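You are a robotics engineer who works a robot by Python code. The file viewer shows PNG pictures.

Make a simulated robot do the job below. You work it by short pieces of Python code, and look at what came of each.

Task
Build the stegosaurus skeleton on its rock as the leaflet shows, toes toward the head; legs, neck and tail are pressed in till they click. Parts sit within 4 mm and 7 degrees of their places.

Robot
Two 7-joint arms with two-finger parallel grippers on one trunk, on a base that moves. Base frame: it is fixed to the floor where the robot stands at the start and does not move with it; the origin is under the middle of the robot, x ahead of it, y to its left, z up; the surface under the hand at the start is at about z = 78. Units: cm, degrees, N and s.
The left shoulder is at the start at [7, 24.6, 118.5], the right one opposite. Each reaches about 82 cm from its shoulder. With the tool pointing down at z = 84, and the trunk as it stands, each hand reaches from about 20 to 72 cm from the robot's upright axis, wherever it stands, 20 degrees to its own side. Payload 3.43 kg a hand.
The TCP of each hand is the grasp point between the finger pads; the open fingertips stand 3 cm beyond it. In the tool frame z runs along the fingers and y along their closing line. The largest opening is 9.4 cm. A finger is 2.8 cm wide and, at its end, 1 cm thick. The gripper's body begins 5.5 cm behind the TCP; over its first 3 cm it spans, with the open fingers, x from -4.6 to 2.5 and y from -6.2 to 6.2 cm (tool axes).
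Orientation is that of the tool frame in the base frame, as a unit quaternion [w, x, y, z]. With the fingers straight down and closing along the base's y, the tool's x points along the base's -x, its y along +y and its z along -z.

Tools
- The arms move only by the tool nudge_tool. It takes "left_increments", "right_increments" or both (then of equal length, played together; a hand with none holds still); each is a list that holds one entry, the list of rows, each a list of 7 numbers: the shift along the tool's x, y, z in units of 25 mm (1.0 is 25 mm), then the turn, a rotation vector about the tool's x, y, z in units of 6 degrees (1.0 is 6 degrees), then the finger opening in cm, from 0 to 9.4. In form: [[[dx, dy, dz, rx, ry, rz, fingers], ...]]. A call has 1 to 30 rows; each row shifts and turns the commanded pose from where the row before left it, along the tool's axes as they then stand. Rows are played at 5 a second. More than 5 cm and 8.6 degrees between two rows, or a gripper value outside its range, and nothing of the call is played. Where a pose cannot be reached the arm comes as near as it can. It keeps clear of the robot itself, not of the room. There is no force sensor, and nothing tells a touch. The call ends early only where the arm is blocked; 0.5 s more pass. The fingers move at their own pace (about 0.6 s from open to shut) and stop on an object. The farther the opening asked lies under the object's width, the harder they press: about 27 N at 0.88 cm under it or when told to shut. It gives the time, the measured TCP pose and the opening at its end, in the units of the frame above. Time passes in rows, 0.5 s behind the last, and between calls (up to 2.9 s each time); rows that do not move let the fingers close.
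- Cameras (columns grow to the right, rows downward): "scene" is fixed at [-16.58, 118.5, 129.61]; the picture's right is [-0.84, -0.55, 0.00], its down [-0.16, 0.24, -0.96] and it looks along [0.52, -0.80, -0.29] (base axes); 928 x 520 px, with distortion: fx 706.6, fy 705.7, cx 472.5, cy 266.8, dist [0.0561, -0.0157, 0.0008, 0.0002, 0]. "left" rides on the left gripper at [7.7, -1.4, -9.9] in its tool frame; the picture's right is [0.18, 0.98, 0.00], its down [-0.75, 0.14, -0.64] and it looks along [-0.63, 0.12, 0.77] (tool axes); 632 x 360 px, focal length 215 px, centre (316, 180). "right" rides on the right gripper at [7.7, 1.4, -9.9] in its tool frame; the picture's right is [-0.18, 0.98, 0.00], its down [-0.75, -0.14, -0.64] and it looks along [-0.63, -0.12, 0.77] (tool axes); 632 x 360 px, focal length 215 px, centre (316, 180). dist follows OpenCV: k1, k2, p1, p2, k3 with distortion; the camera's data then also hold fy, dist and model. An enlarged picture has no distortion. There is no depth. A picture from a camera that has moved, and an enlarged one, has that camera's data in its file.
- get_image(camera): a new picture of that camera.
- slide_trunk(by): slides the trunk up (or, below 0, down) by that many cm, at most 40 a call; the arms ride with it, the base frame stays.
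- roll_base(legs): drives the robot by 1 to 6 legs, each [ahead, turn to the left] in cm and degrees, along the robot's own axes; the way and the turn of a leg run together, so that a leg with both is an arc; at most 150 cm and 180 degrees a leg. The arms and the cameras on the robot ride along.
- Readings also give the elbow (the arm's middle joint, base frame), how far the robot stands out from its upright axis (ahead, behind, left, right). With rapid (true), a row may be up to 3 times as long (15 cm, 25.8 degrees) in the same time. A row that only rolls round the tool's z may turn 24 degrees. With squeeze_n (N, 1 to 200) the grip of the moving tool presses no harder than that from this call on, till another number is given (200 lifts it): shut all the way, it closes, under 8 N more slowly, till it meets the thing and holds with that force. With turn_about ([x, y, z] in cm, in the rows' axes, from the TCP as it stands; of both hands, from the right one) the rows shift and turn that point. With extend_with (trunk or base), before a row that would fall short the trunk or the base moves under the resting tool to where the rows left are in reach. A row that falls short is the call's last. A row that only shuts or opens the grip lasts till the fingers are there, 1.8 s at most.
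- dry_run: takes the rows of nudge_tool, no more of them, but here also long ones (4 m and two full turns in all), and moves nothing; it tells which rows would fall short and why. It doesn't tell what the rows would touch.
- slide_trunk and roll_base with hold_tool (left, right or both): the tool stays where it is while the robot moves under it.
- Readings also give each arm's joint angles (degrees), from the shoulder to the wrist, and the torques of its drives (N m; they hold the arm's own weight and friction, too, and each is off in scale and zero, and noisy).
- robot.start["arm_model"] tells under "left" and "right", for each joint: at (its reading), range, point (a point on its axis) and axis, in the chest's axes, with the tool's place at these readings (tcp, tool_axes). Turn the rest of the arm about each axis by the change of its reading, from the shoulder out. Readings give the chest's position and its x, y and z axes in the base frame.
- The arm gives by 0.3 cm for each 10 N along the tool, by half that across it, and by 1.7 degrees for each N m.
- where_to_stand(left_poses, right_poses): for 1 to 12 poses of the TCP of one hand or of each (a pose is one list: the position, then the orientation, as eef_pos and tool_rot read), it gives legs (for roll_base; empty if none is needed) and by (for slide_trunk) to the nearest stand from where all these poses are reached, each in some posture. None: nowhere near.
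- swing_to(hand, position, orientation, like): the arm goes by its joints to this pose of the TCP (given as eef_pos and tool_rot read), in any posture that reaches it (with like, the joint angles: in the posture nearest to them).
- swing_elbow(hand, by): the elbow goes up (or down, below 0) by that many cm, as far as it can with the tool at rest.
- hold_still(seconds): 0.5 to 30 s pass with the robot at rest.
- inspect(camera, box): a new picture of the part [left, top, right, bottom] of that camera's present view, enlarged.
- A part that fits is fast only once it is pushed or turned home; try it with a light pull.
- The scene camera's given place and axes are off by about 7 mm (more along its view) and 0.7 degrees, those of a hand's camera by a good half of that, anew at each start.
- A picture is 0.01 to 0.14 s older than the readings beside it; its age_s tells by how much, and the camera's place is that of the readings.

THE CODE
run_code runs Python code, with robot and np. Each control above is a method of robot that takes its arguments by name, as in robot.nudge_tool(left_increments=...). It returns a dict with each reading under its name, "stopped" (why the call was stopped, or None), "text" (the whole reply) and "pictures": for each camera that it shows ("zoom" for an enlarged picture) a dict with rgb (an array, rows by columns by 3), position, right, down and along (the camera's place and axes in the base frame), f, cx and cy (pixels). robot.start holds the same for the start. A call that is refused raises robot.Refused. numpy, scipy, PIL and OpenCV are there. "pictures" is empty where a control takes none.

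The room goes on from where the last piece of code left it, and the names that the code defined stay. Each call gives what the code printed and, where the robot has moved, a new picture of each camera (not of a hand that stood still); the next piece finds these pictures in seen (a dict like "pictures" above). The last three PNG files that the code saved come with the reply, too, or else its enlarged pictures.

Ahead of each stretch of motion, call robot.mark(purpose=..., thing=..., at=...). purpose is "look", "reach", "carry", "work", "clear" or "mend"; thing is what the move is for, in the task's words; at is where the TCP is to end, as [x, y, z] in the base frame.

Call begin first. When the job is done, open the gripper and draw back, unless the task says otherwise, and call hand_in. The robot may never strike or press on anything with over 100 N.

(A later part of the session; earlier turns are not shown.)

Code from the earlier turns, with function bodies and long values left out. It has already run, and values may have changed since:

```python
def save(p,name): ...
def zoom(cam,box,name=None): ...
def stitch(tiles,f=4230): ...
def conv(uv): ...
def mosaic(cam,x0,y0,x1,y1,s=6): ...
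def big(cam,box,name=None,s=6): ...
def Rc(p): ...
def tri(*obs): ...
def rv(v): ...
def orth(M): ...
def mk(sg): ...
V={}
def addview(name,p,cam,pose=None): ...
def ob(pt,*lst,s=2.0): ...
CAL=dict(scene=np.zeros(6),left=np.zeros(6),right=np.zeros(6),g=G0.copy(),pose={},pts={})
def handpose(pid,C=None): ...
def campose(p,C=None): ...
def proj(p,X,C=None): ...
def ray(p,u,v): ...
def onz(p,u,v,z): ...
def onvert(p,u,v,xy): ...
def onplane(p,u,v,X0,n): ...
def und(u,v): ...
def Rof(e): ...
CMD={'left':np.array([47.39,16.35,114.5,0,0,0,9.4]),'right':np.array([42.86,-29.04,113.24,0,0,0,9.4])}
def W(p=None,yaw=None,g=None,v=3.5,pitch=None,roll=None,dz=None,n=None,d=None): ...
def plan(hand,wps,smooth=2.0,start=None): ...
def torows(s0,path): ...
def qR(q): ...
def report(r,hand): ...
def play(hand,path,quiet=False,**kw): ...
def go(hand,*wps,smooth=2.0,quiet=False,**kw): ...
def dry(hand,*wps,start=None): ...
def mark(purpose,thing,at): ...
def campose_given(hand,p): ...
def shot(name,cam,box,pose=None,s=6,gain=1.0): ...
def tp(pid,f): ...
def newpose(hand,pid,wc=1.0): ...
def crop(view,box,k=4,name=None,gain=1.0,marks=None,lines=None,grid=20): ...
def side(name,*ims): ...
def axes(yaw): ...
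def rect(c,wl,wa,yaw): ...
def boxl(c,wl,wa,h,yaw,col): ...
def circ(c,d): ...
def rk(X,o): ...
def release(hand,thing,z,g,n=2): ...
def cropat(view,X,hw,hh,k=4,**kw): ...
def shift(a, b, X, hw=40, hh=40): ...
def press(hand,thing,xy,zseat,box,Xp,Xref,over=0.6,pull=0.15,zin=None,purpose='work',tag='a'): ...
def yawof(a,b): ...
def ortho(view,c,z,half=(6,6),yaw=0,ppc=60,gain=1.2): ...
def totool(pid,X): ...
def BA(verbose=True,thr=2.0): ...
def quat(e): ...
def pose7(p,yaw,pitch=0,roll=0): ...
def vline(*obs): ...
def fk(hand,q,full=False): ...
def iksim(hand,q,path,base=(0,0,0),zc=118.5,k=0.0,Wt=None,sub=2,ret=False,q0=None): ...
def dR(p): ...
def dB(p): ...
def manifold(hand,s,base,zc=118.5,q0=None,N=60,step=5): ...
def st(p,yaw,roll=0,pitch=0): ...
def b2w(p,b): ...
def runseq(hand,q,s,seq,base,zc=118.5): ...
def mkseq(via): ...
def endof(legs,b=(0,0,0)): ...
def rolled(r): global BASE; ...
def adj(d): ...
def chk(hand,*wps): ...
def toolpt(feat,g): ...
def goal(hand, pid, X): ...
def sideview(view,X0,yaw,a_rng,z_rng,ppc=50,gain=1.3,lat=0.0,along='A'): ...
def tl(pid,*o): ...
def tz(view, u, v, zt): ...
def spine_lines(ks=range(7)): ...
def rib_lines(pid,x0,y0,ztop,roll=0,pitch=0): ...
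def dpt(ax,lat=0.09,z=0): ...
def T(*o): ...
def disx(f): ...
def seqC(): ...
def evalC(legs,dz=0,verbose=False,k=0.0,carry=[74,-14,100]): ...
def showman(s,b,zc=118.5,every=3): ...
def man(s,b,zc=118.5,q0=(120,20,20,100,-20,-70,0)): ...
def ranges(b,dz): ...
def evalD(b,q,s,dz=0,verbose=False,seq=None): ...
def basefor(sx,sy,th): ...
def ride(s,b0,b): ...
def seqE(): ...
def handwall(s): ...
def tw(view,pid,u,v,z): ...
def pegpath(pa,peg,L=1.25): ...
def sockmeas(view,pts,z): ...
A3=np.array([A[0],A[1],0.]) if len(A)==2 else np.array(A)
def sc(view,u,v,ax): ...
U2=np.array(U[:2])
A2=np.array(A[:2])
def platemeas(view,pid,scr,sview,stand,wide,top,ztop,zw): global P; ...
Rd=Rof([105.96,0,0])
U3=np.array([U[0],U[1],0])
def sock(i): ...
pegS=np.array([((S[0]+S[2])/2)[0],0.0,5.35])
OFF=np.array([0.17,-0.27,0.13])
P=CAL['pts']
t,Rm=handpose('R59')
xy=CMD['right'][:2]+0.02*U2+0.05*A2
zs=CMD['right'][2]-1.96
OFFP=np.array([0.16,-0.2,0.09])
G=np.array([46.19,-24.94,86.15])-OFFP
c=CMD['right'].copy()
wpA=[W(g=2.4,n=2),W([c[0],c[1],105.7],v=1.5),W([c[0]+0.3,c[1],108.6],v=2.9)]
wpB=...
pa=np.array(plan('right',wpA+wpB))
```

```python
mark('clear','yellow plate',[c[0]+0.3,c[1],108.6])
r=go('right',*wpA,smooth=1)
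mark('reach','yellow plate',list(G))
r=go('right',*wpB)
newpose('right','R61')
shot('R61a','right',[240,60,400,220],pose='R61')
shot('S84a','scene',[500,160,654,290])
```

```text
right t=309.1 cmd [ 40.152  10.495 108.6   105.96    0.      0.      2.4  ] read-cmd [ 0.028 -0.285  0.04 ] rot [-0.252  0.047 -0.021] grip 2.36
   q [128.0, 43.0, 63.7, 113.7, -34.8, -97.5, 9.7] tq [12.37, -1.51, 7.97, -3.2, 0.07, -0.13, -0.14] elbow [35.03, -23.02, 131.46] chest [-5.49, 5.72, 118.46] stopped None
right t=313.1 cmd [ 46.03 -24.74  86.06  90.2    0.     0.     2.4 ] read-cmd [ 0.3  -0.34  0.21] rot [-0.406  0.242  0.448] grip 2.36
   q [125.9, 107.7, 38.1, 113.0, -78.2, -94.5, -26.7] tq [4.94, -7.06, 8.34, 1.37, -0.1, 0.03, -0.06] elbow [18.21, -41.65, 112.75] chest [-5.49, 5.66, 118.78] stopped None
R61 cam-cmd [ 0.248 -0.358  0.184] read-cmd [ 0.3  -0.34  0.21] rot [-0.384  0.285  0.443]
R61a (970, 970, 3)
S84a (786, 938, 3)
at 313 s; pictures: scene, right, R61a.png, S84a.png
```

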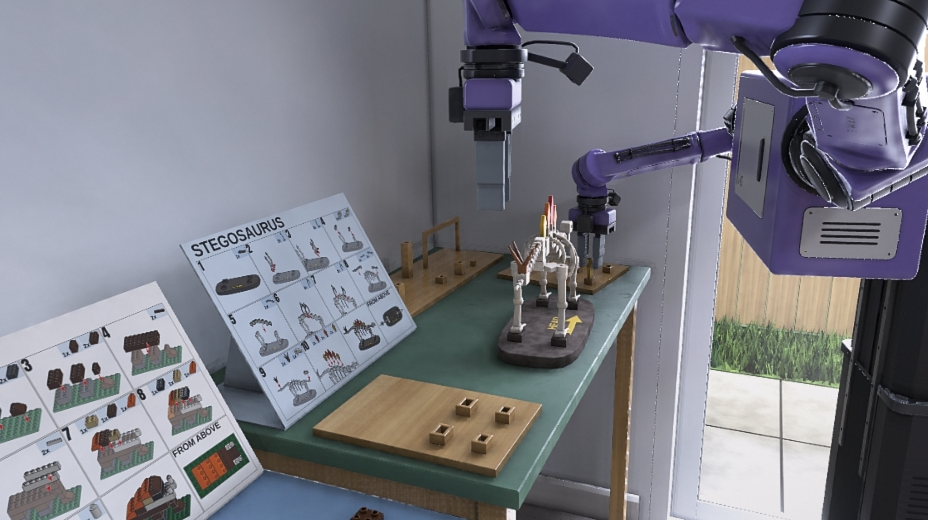

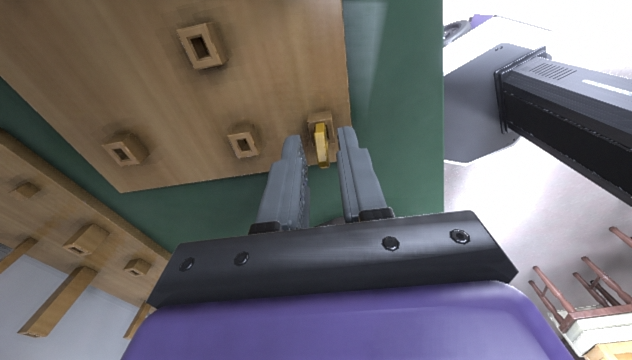

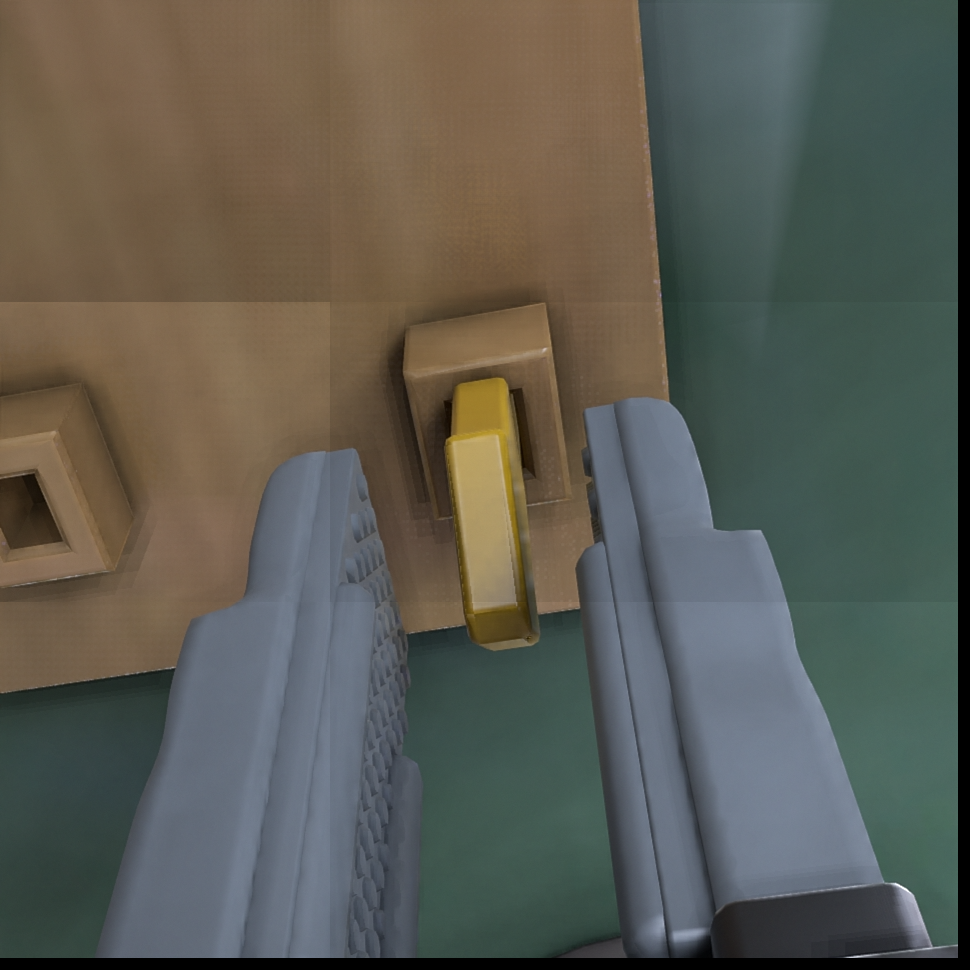

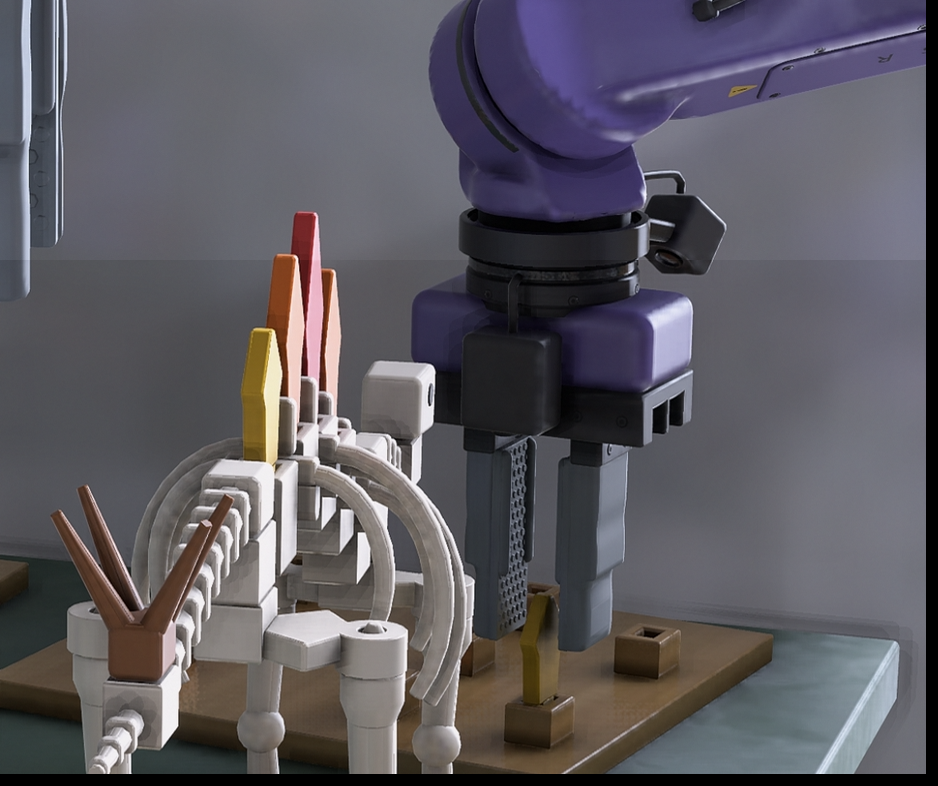

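```python
g=CMD['right'][:3]+Rof(CMD['right'][3:6])@np.array([0,0.06,0])
pegS=np.array([-0.03,0.0,5.37])
OFF=np.array([0.15,-0.26,0.1])
seat=dpt(16.02,lat=0.06,z=95.42)-Rd@pegS-OFF; H=seat+np.array([0,0,2.1]); print(seat)
r=go('right',W(g,g=1.3,n=2),W(g=0,n=1),W(n=2),smooth=1)
c=CMD['right'].copy()
wp=[W(dz=2.0,v=1.0),W([c[0]+1,c[1]+0.3,95],v=3.3),W([50,-19,103.5],yaw=97,v=4.2),W(H+U3*1.0+A3*3.0+[0,0,1.7],yaw=105.96,v=4.0),W(H+[0,0,1.1],v=1.6),W(H,v=0.7)]
pa=plan('right',wp); pp=np.array([rk(p,dpt(0)) for p in pegpath(pa,pegS)]); print(len(pa),pp.round(1).tolist())
chk('right',*wp)
```

```text
[ 43.364  -1.791 100.69 ]
right t=314.6 cmd [ 45.97 -24.74  86.06  90.2    0.     0.     0.  ] read-cmd [ 0.29 -0.26  0.17] rot [-0.406  0.242  0.448] grip 0.57
   q [125.8, 107.9, 38.2, 113.2, -78.3, -94.4, -26.6] tq [4.81, -6.77, 8.41, 1.45, -0.02, -0.08, -0.11] elbow [18.24, -41.75, 112.68] chest [-5.49, 5.67, 118.78] stopped None
17 [[-3.8, 38.8, 79.8], [-3.8, 38.8, 80.5], [-3.7, 38.8, 81.8], [-3.4, 38.8, 84.2], [-2.8, 38.6, 87.3], [-1.7, 37.7, 90.4], [-0.1, 36.2, 93.6], [1.1, 34.0, 96.1], [1.5, 30.9, 97.2], [1.3, 27.2, 97.4], [1.2, 23.4, 97.7], [0.9, 20.1, 97.8], [0.6, 17.9, 97.7], [0.2, 16.6, 97.4], [-0.0, 16.1, 96.9], [-0.0, 16.0, 96.4], [-0.0, 16.0, 96.3]]
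   path [ 124.   69.   58.  124.  -48. -101.    0.] minmargin [ 41.  38.  89.  20.  85.  45. 146.] elbow [ 32. -33. 125.] wall 13.2 zmin 113.0 err 0.0
at 315 s; pictures: scene, right
```

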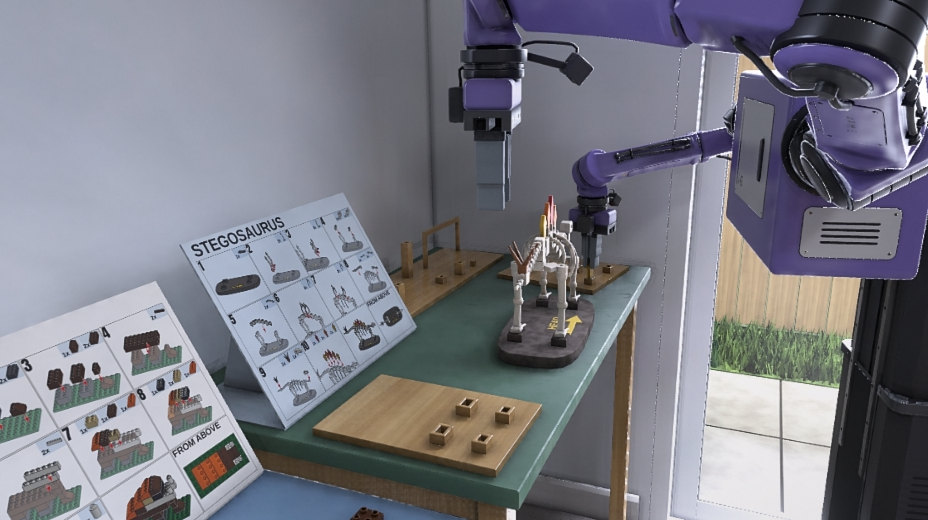

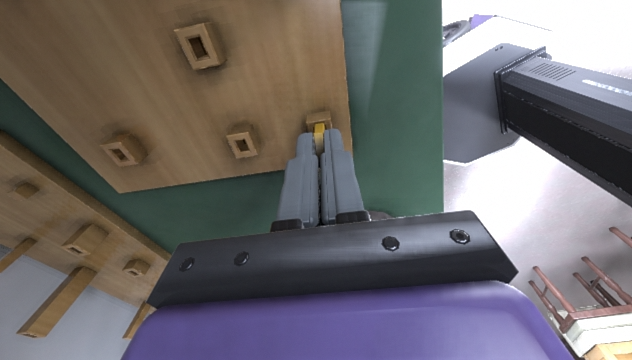

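```python
wp=[W(dz=2.0,v=1.0),W([c[0]+1,c[1]+0.2,96],v=3.3),W([50.5,-19,105.3],yaw=97,v=4.2),W(H+U3*1.0+A3*3.0+[0,0,2.1],yaw=105.96,v=4.0),W(H+[0,0,1.2],v=1.6),W(H,v=0.7)]
pa=plan('right',wp); pp=np.array([rk(p,dpt(0)) for p in pegpath(pa,pegS)]); print(len(pa),pp.round(1).tolist())
mark('carry','yellow plate',list(seat))
r=go('right',*wp)
newpose('right','R62')
shot('R62a','right',[220,0,420,200],pose='R62',s=5)
shot('S85a','scene',[480,130,634,290])
```

```text
17 [[-3.8, 38.8, 79.8], [-3.8, 38.8, 80.5], [-3.7, 38.8, 82.1], [-3.4, 38.8, 84.7], [-2.9, 38.7, 87.9], [-1.8, 38.0, 91.2], [-0.1, 36.5, 94.6], [1.4, 34.5, 97.4], [1.8, 31.5, 98.6], [1.6, 27.6, 98.6], [1.3, 23.7, 98.5], [1.0, 20.2, 98.3], [0.6, 17.9, 98.0], [0.2, 16.6, 97.5], [-0.0, 16.1, 97.0], [-0.0, 16.0, 96.5], [-0.0, 16.0, 96.3]]
right t=318.4 cmd [ 43.364  -1.791 102.79  105.96    0.      0.      0.   ] read-cmd [ 0.276 -0.139  0.2  ] rot [-0.091  0.069  0.209] grip 0.57
   q [123.9, 69.0, 59.0, 123.3, -48.0, -102.1, 0.0] tq [9.35, -2.96, 7.93, -1.4, -0.1, -0.01, -0.09] elbow [31.49, -33.02, 124.52] chest [-5.47, 5.67, 118.78] stopped None
R62 cam-cmd [ 0.257 -0.307  0.139] read-cmd [ 0.276 -0.139  0.2  ] rot [-0.166  0.106  0.264]
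R62a (1010, 1010, 3)
S85a (965, 938, 3)
at 318 s; pictures: scene, right, R62a.png, S85a.png
```

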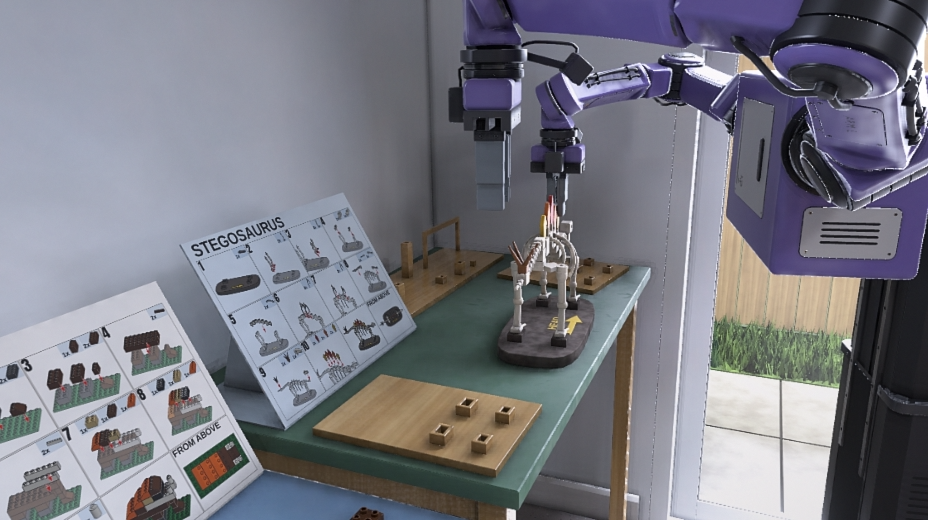

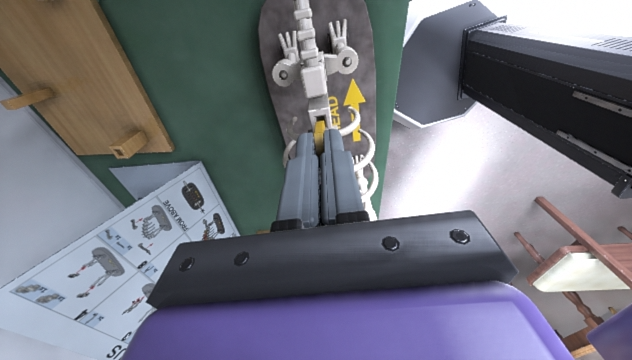

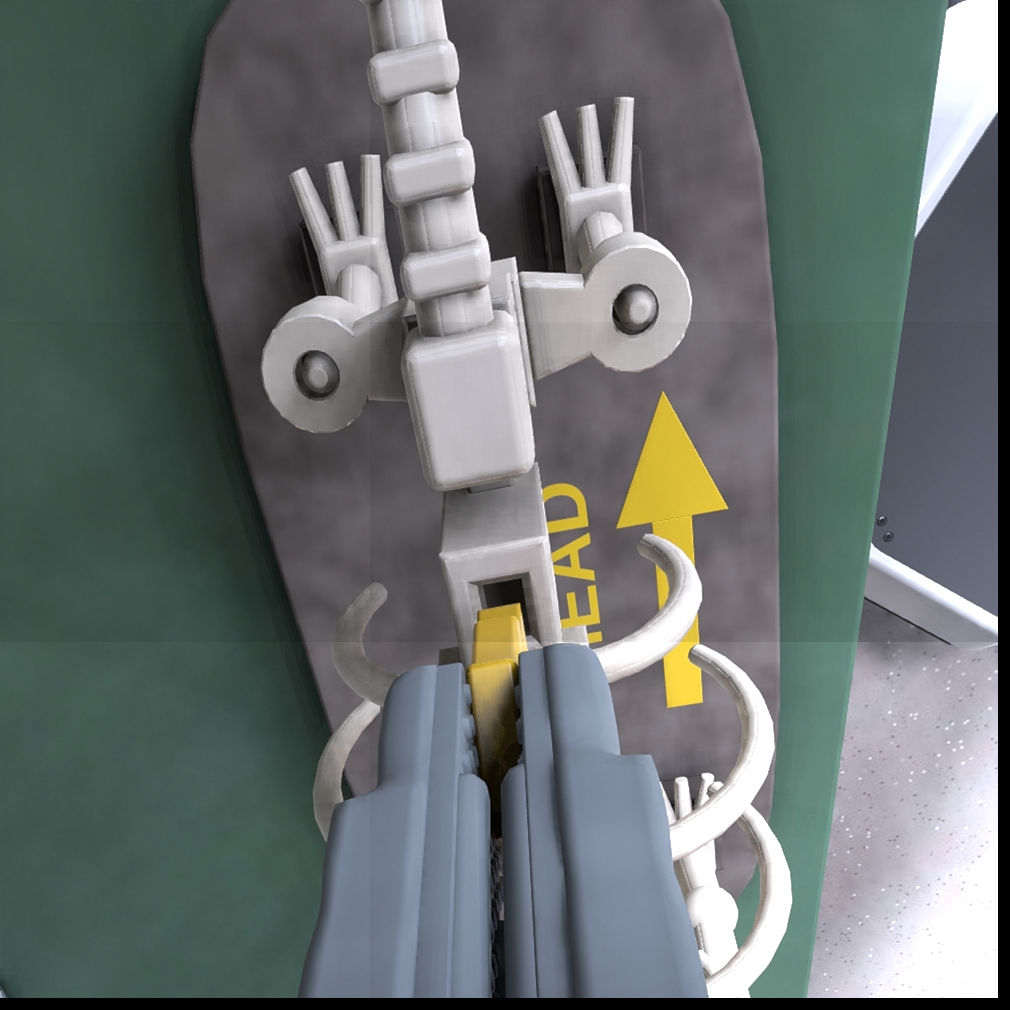

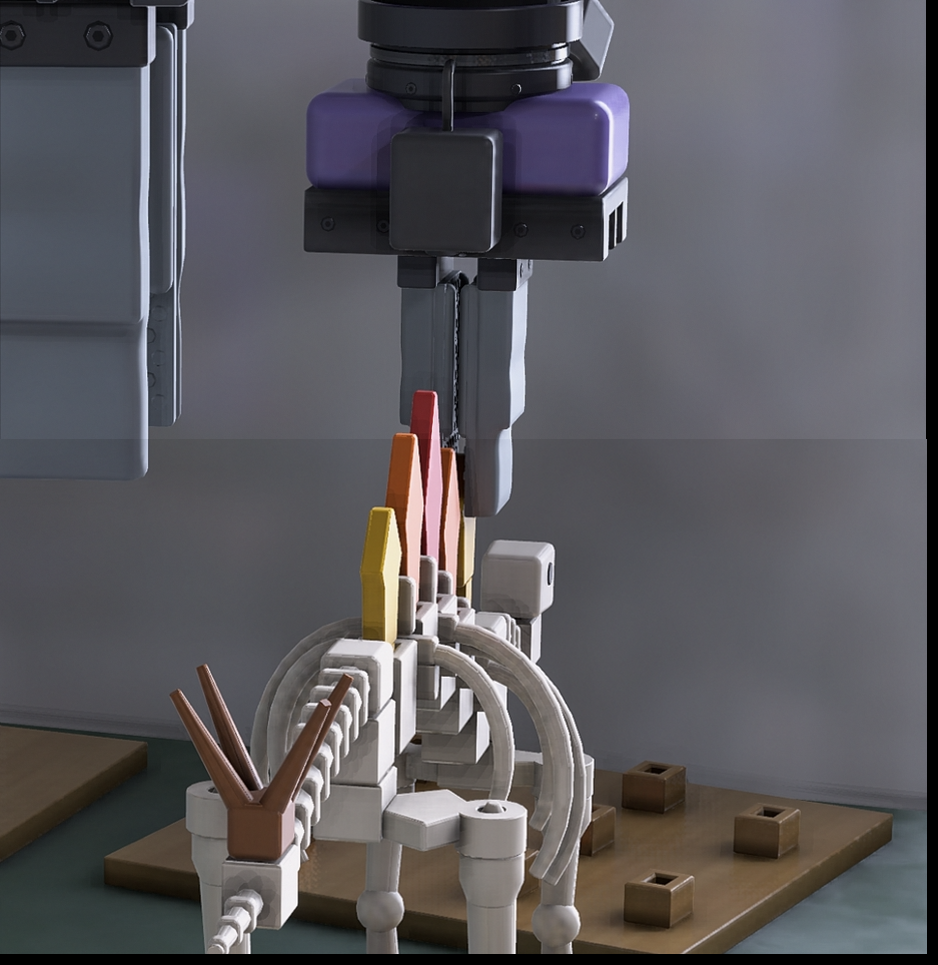

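```python
ob('pFN',('R62a',637,308)); ob('pFF',('R62a',318,374))
ob('aT',('R62a',663,391)); ob('aL',('R62a',617,528)); ob('aR',('R62a',728,509)); ob('aB1',('R62a',668,708)); ob('aB2',('R62a',703,703))
for k,uv in zip(['b1','b2','b3','b4'],[(327,223),(383,226),(520,230),(578,232)]): ob('T:R62:'+k,('S85a',)+uv)
BA(verbose=False);P=CAL['pts']; t,Rm=handpose('R62'); print(t,t-CMD['right'][:3])
print('peg',rk(t+Rm@pegS,dpt(0)))
print('d5 front',[rk(onz(V['R62a'],u,v,95.35),dpt(0)).round(2) for u,v in [(440,554),(548,536)]],[rk(onz(V['R62a'],u,v,95.42),dpt(0)).round(2) for u,v in [(468,583),(529,573)]])
print('peg front-bottom',[rk(t+Rm@tz('R62a',u,v,6.62),dpt(0)).round(2) for u,v in [(478,610),(520,603)]])
print('scene shoulder near-rear',sc('S85a',464,587,15.2))
crop('S85a',[430,550,510,660],k=7,name='c2',grid=10)
crop('R62a',[420,520,580,670],k=6,name='c1',grid=10)
```

```text
out ('L1a', 'hipc', 745, 483, 2.0) [3.763 1.443]
  out ('L11b', 'pFN', 208, 94, 2.0) [1.127 4.524]
  out ('R2b', 'pHN', 608, 290, 2.0) [-0.359 -4.668]
  out ('R9a', 'd3', 406, 524, 2.0) [ 1.631 -3.981]
  out ('R13a', 'pFF', 123, 35, 2.0) [ 1.42  -5.255]
  out ('S60a', 'nS', 520, 613, 2.0) [-4.072 -0.2  ]
  out ('R40b', 'pHN', 683, 103, 2.0) [-0.167  7.084]
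[ 43.565  -2.023 102.934] [ 0.201 -0.232  0.144]
peg [ 0.012 16.024 97.564]
d5 front [array([ 0.88, 17.13, 95.35]), array([-0.92, 17.11, 95.35])] [array([ 0.52, 16.58, 95.42]), array([-0.52, 16.57, 95.42])]
peg front-bottom [array([ 0.36, 16.48, 96.31]), array([-0.33, 16.48, 96.32])]
scene shoulder near-rear [-0.31 15.2  97.46]
at 318 s; pictures: c2.png, c1.png
```

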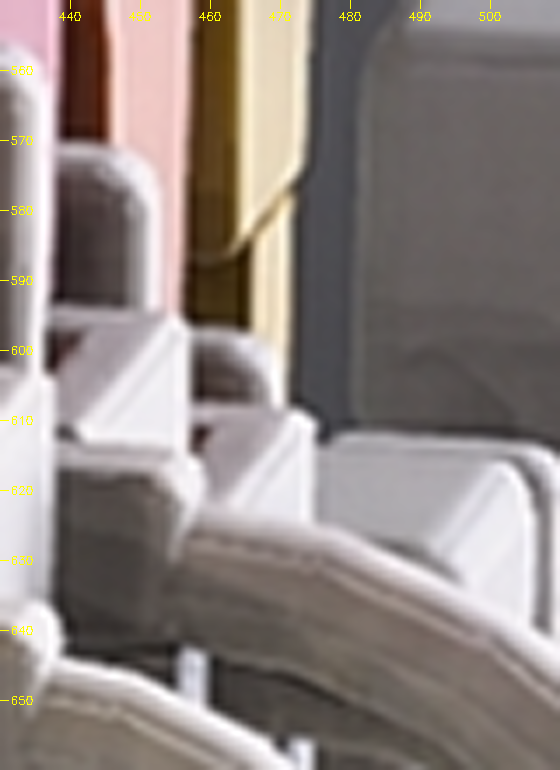

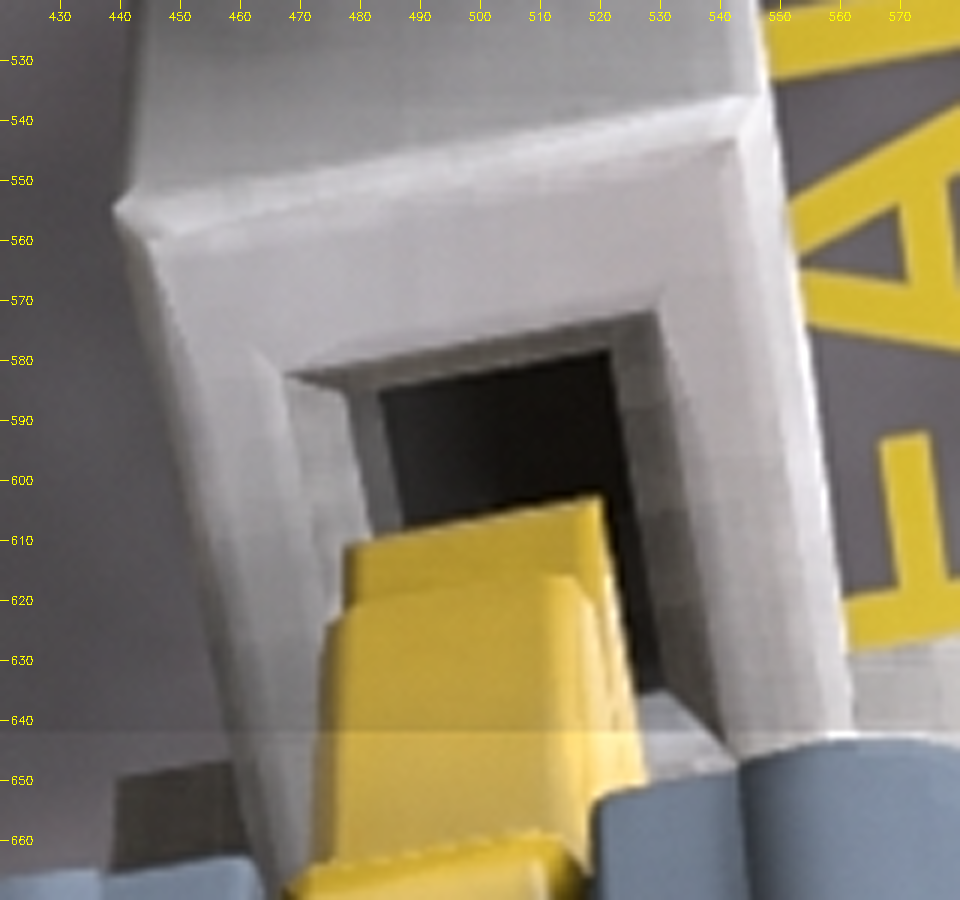

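```python
xy=CMD['right'][:2]-0.02*U2-0.05*A2
zs=CMD['right'][2]-2.03
mark('carry','yellow plate',[xy[0],xy[1],zs])
r=go('right',W([xy[0],xy[1],zs+1.45],v=0.6),W([xy[0],xy[1],zs],v=0.5),smooth=1)
shot('R63a','right',[220,0,420,200],s=5)
shot('S86a','scene',[480,130,634,290])
print(shift('S85a','S86a',P['tc1']+np.array([0,0,-1]),20,20), shift('S85a','S86a',dpt(9.6,z=95),20,20))
crop('R63a',[420,540,580,700],k=6,name='c1',grid=10)
```

```text
right t=319.8 cmd [ 43.331  -1.749 100.76  105.96    0.      0.      0.   ] read-cmd [ 0.259 -0.301  0.33 ] rot [-0.091  0.069  0.209] grip 0.57
   q [121.8, 69.0, 57.8, 123.7, -51.7, -99.0, -1.0] tq [8.99, -3.16, 8.06, -0.83, -0.04, 0.15, -0.1] elbow [31.85, -33.27, 123.78] chest [-5.5, 5.67, 118.78] stopped None
R63a (1010, 1010, 3)
S86a (965, 938, 3)
[-0.107 -0.191  0.998] [0.033 0.052 0.999]
at 320 s; pictures: scene, right, R63a.png, S86a.png, c1.png
```

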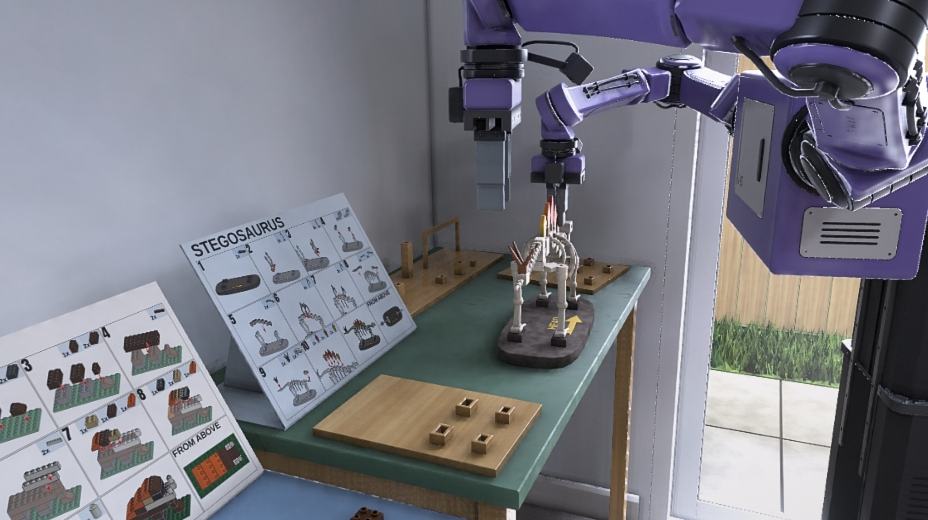

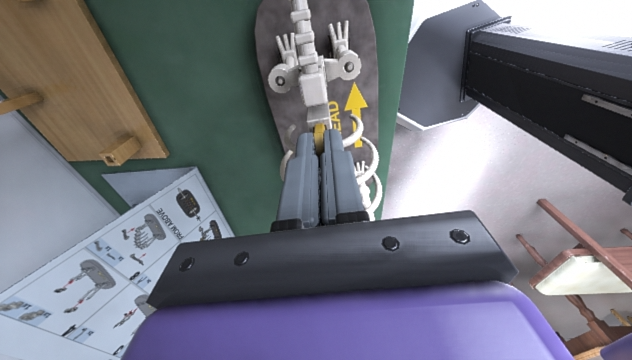

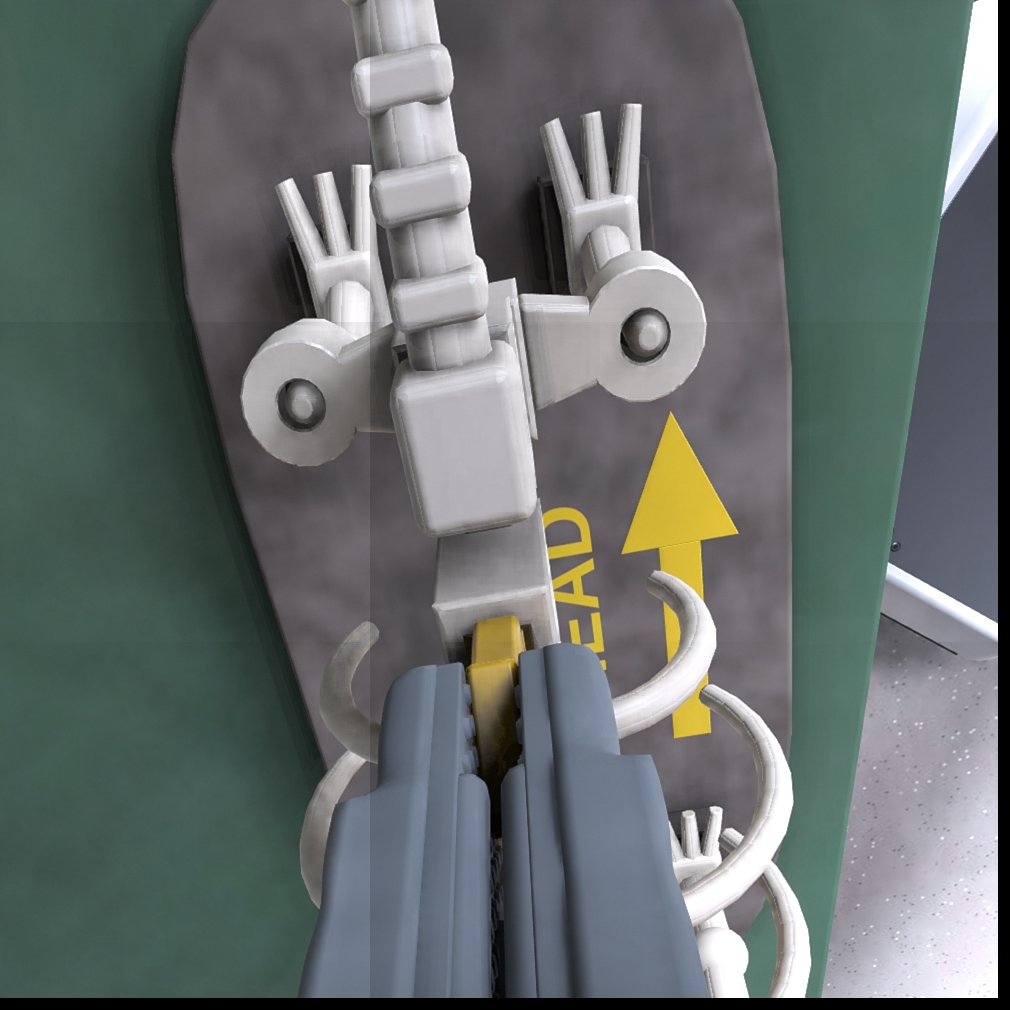

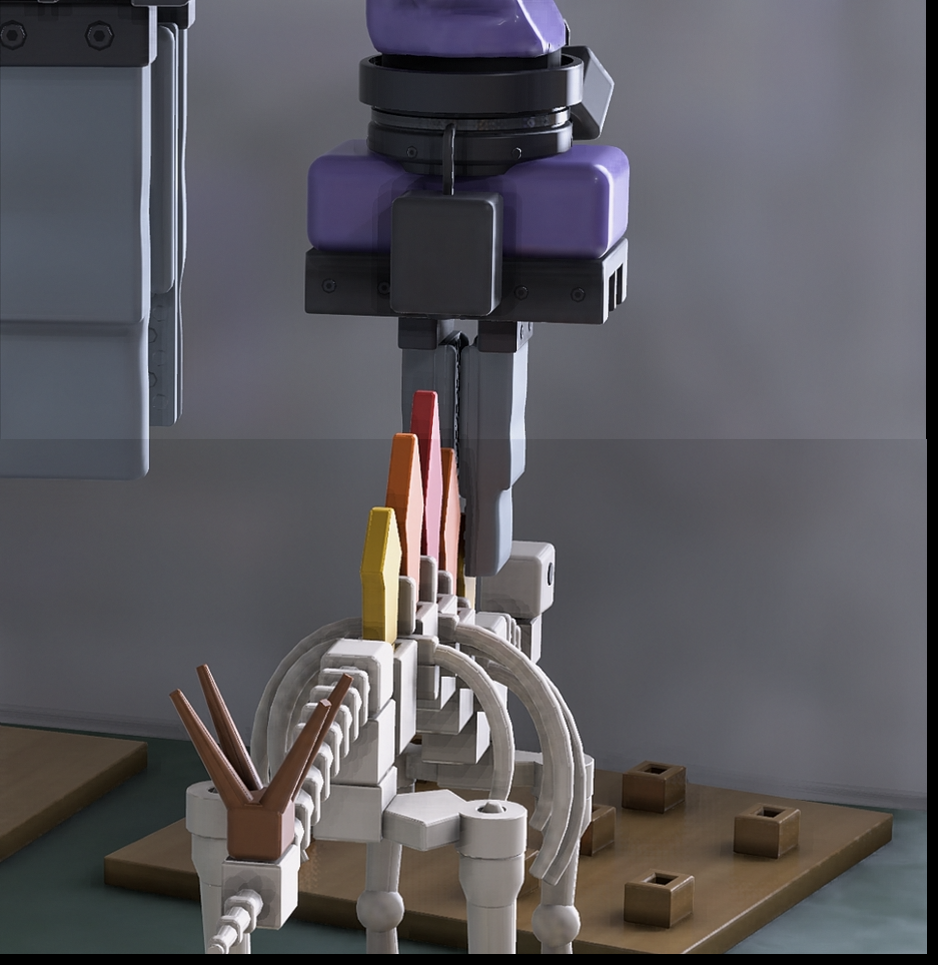

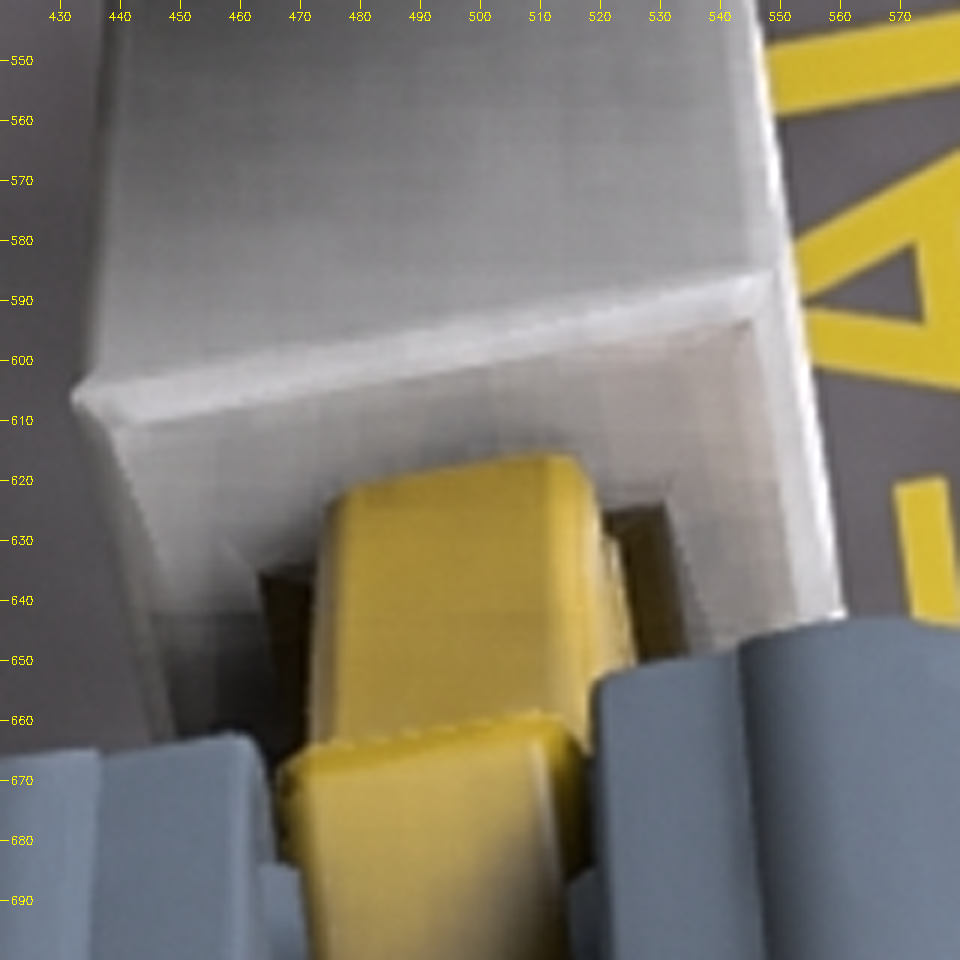

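```python
c=CMD['right'].copy()
END=[59,1,110]
wp=[W(g=2.6,n=2),W([c[0],c[1]-0.05,102.6],v=1.5),W([c[0]+0.4,c[1]-1.2,106.5],v=2.6),W([50,-2,109.5],g=6,v=3.5),W(END,g=8,v=3.5)]
chk('right',*wp)
mark('clear','yellow plate',END)
r=go('right',*wp,smooth=1)
newpose('right','R64')
shot('R64a','right',[370,0,632,260],pose='R64',s=5)
shot('S87a','scene',[480,180,634,380])
```

```text
path [ 119.   47.   64.   80.  -35. -109.  -18.] minmargin [ 42.  70.  83.  20. 112.  54. 154.] elbow [ 36. -24. 128.] wall 18.8 zmin 124.0 err 0.0
right t=322.7 cmd [ 59.     1.   110.   105.96   0.     0.     8.  ] read-cmd [ 0.2  -0.23 -0.05] rot [-0.045  0.321  0.14 ] grip 8.04
   q [119.1, 47.1, 64.3, 80.0, -34.8, -109.9, -18.4] tq [14.15, -2.98, 8.48, -3.16, -0.09, 0.04, -0.11] elbow [36.64, -23.82, 128.16] chest [-5.48, 5.63, 118.64] stopped None
R64 cam-cmd [ 0.139 -0.39  -0.021] read-cmd [ 0.2  -0.23 -0.05] rot [-0.15   0.306  0.215]
R64a (1310, 1320, 3)
S87a (1204, 938, 3)
at 323 s; pictures: scene, right, R64a.png, S87a.png
```

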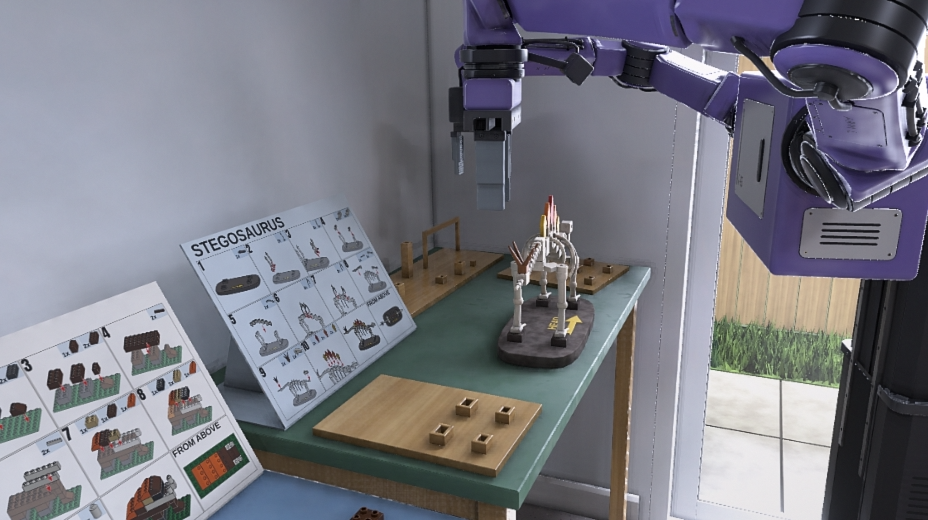

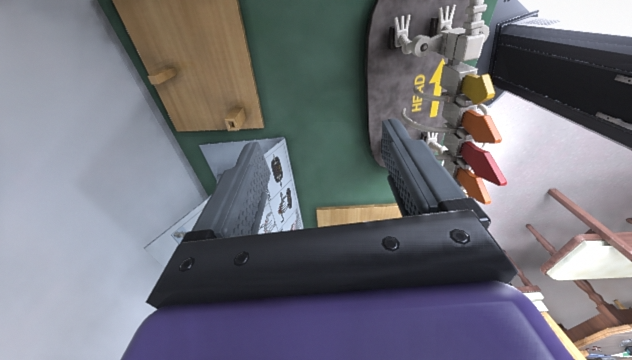

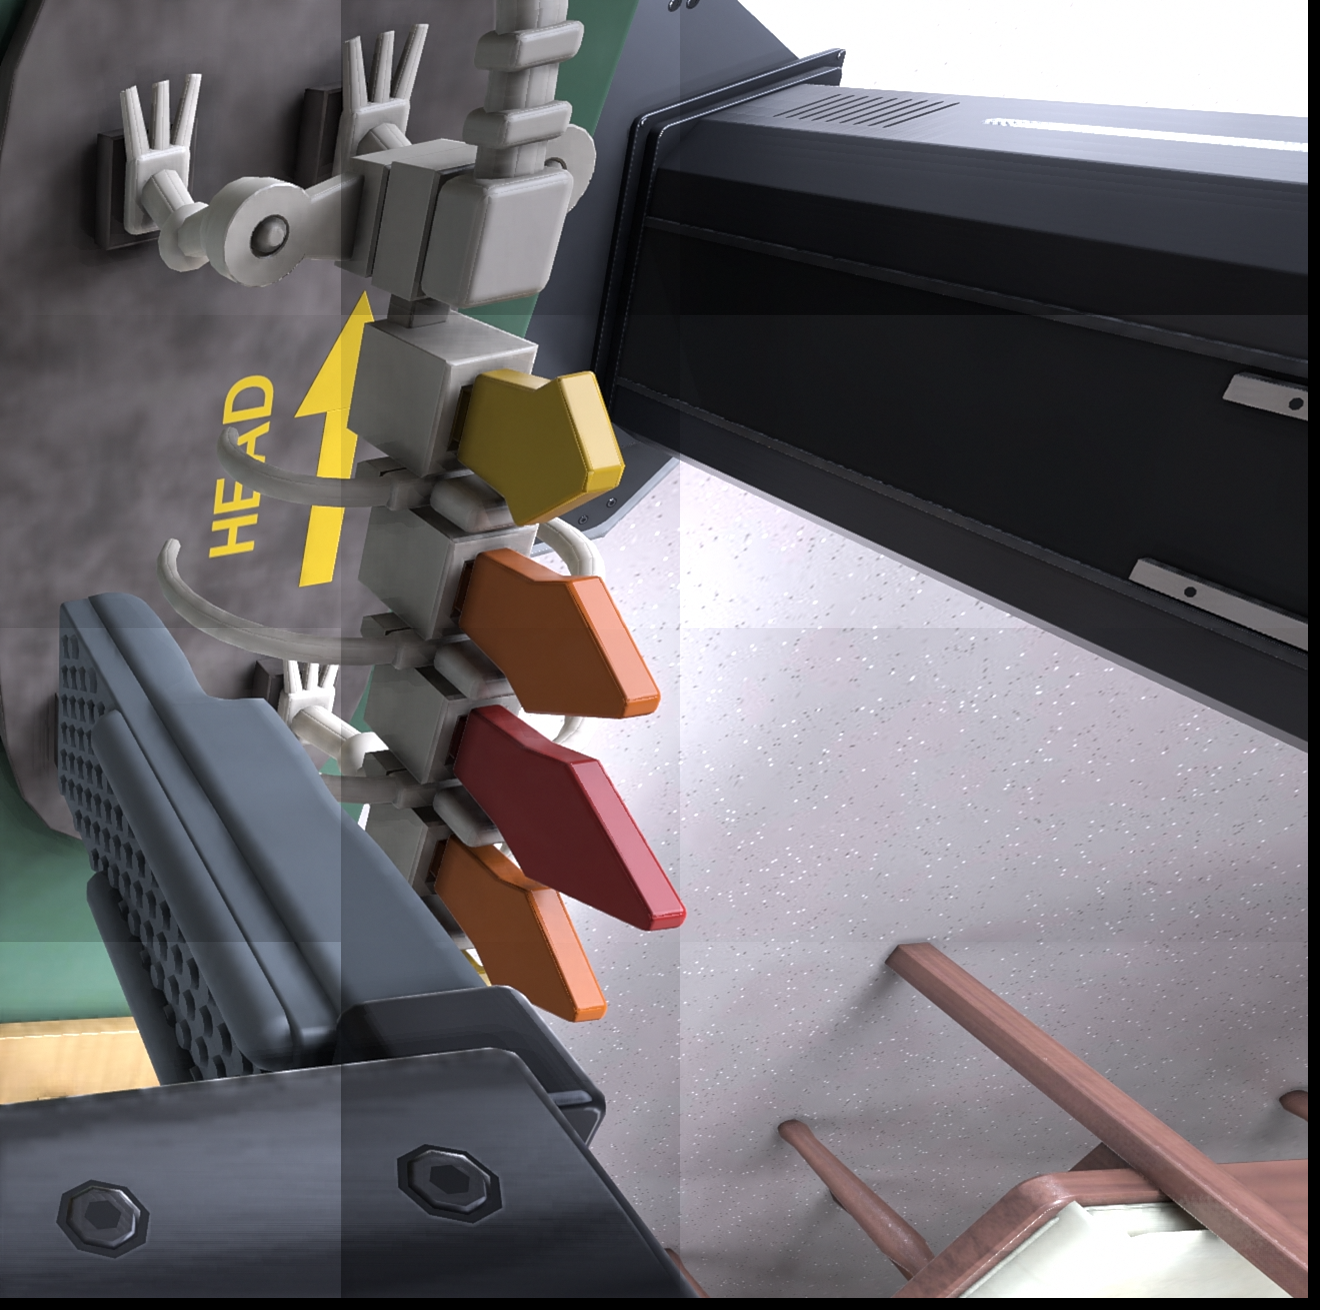

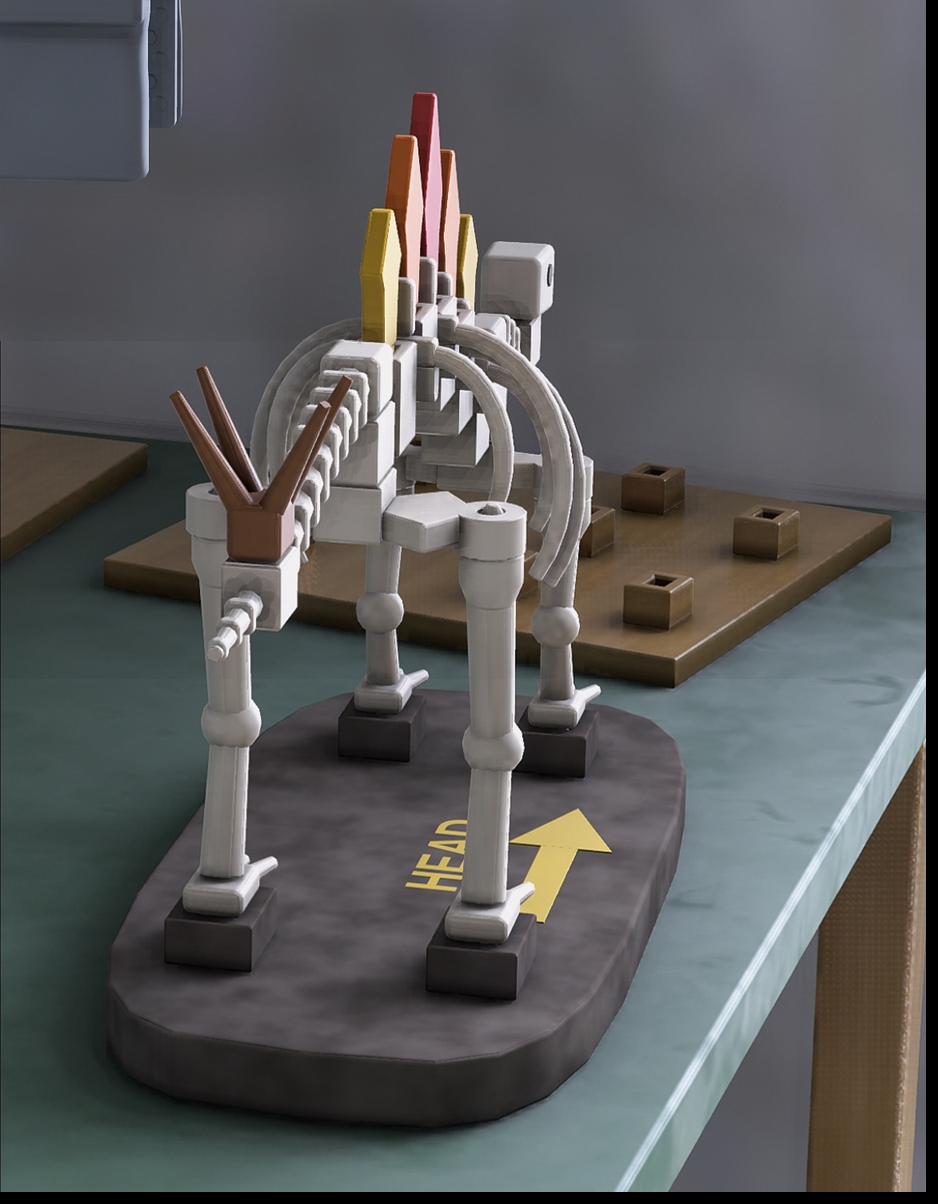

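```python
def inview(k,X,m=30):
    u=proj(V[k],X); h,w=V[k]['rgb'].shape[:2]; return m<u[0]<w-m and m<u[1]<h-m
feet={n:P[n]+np.array([0,0,0.55])-A3*0.6 for n in ('sHN','sHF','sFN','sFF')}
olds=[k for k in V if k.startswith('S') and V[k].get('cam')=='scene' and all(inview(k,X) for X in feet.values()) and abs(V[k]['f']/V['S87a']['f']-1)<0.02]
print(olds)
for k in olds[-5:]:
    if k=='S87a': continue
    print(k,{n:shift(k,'S87a',X,28,14).round(2).tolist() for n,X in feet.items()})
print('vs tail pressed',{n:shift('S48b','S87a',X,*h).round(2).tolist() for n,X,h in [('Hblock',np.array([38.4,14.5,96.0]),(14,22)),('tail',np.array([37.9,17.0,98.6]),(22,22)),('pHN',P['pHN'],(22,22))]})
print('vs neck pressed',{n:shift('S58a','S87a',X,*h).round(2).tolist() for n,X,h in [('spine front',dpt(16,z=92.5),(20,20)),('girdle',P['pFN']+np.array([0,0,-0.8]),(22,22))]})
print('neck vs after release',shift('S60a','S87a',P['nS']+np.array([0,0,-1.0]),16,14).round(2))
ob('pFF',('R64a',271,235)); ob('aT',('R64a',366,291)); ob('aL',('R64a',295,417)); ob('aB1',('R64a',300,586)); ob('aB2',('R64a',331,582))
BA(verbose=False);P=CAL['pts']
for nm,i,hgt,a,b in [('y d5',5,4.15,(605,476),(467,215)),('o d4',4,5.3,(642,706),(448,151)),('red d3',3,6.5,(668,920),(426,94)),('o d2',2,5.3,(589,1013),(405,136))]:
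    X,e=tri((V['R64a'],)+a,(V['S87a'],)+b); print(nm,rk(X,dpt(0)).round(2),'height over socket',round(X[2]-sock(i)[2],2),'nominal',hgt,np.round(e,2))
print('y d1',sc('S87a',381,210,3.2),sock(1)[2])
crop('S87a',[140,650,640,1020],k=2,name='c1',grid=50)
crop('S87a',[200,320,420,660],k=3,name='c2',grid=20)
crop('R64a',[330,110,600,340],k=4,name='c3',grid=20,gain=1.5)
```

```text
['S_rock', 'S2b', 'S3b', 'S4b', 'S6b', 'S7b', 'S9b', 'S10b', 'S11b', 'S12b', 'S13b', 'S87a']
S10b {'sHN': [0.97, 11.28, 0.97], 'sHF': [0.38, -0.4, 0.99], 'sFN': [-12.05, 7.37, 0.55], 'sFF': [-14.0, 8.0, 0.61]}
S11b {'sHN': [0.06, -0.21, 0.99], 'sHF': [0.23, -0.19, 0.99], 'sFN': [-10.3, 7.78, 0.55], 'sFF': [-14.0, 8.0, 0.75]}
S12b {'sHN': [0.08, -0.22, 0.99], 'sHF': [0.18, -0.27, 0.99], 'sFN': [-7.37, 7.83, 0.65], 'sFF': [-0.05, -0.01, 1.0]}
S13b {'sHN': [0.04, -0.19, 0.99], 'sHF': [0.23, -0.27, 0.98], 'sFN': [-0.06, 0.04, 1.0], 'sFF': [-0.02, 0.01, 1.0]}
vs tail pressed {'Hblock': [-0.03, -0.36, 0.94], 'tail': [-0.02, -1.14, 0.6], 'pHN': [-0.1, -0.31, 0.86]}
vs neck pressed {'spine front': [0.19, 0.21, 0.98], 'girdle': [0.26, -1.22, 0.97]}
neck vs after release [-0.43  0.03  0.96]
  out ('L1a', 'hipc', 745, 483, 2.0) [3.758 1.448]
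  out ('L11b', 'pFN', 208, 94, 2.0) [1.169 4.478]
  out ('R2b', 'pHN', 608, 290, 2.0) [-0.387 -4.652]
  out ('R9a', 'd3', 406, 524, 2.0) [ 1.626 -3.971]
  out ('R13a', 'pFF', 123, 35, 2.0) [ 1.192 -5.323]
  out ('S60a', 'nS', 520, 613, 2.0) [-4.116 -0.201]
  out ('R40b', 'pHN', 683, 103, 2.0) [-0.162  7.062]
y d5 [-0.14 16.05 99.66] height over socket 4.23 nominal 4.15 [0.08 0.08]
o d4 [ -0.12  12.78 102.43] height over socket 5.39 nominal 5.3 [0.05 0.05]
red d3 [ -0.04   9.65 104.85] height over socket 6.55 nominal 6.5 [0. 0.]
o d2 [ -0.04   6.47 104.16] height over socket 5.38 nominal 5.3 [0.01 0.01]
y d1 [ -0.03   3.2  102.6 ] 98.39
at 323 s; pictures: c1.png, c2.png, c3.png
```

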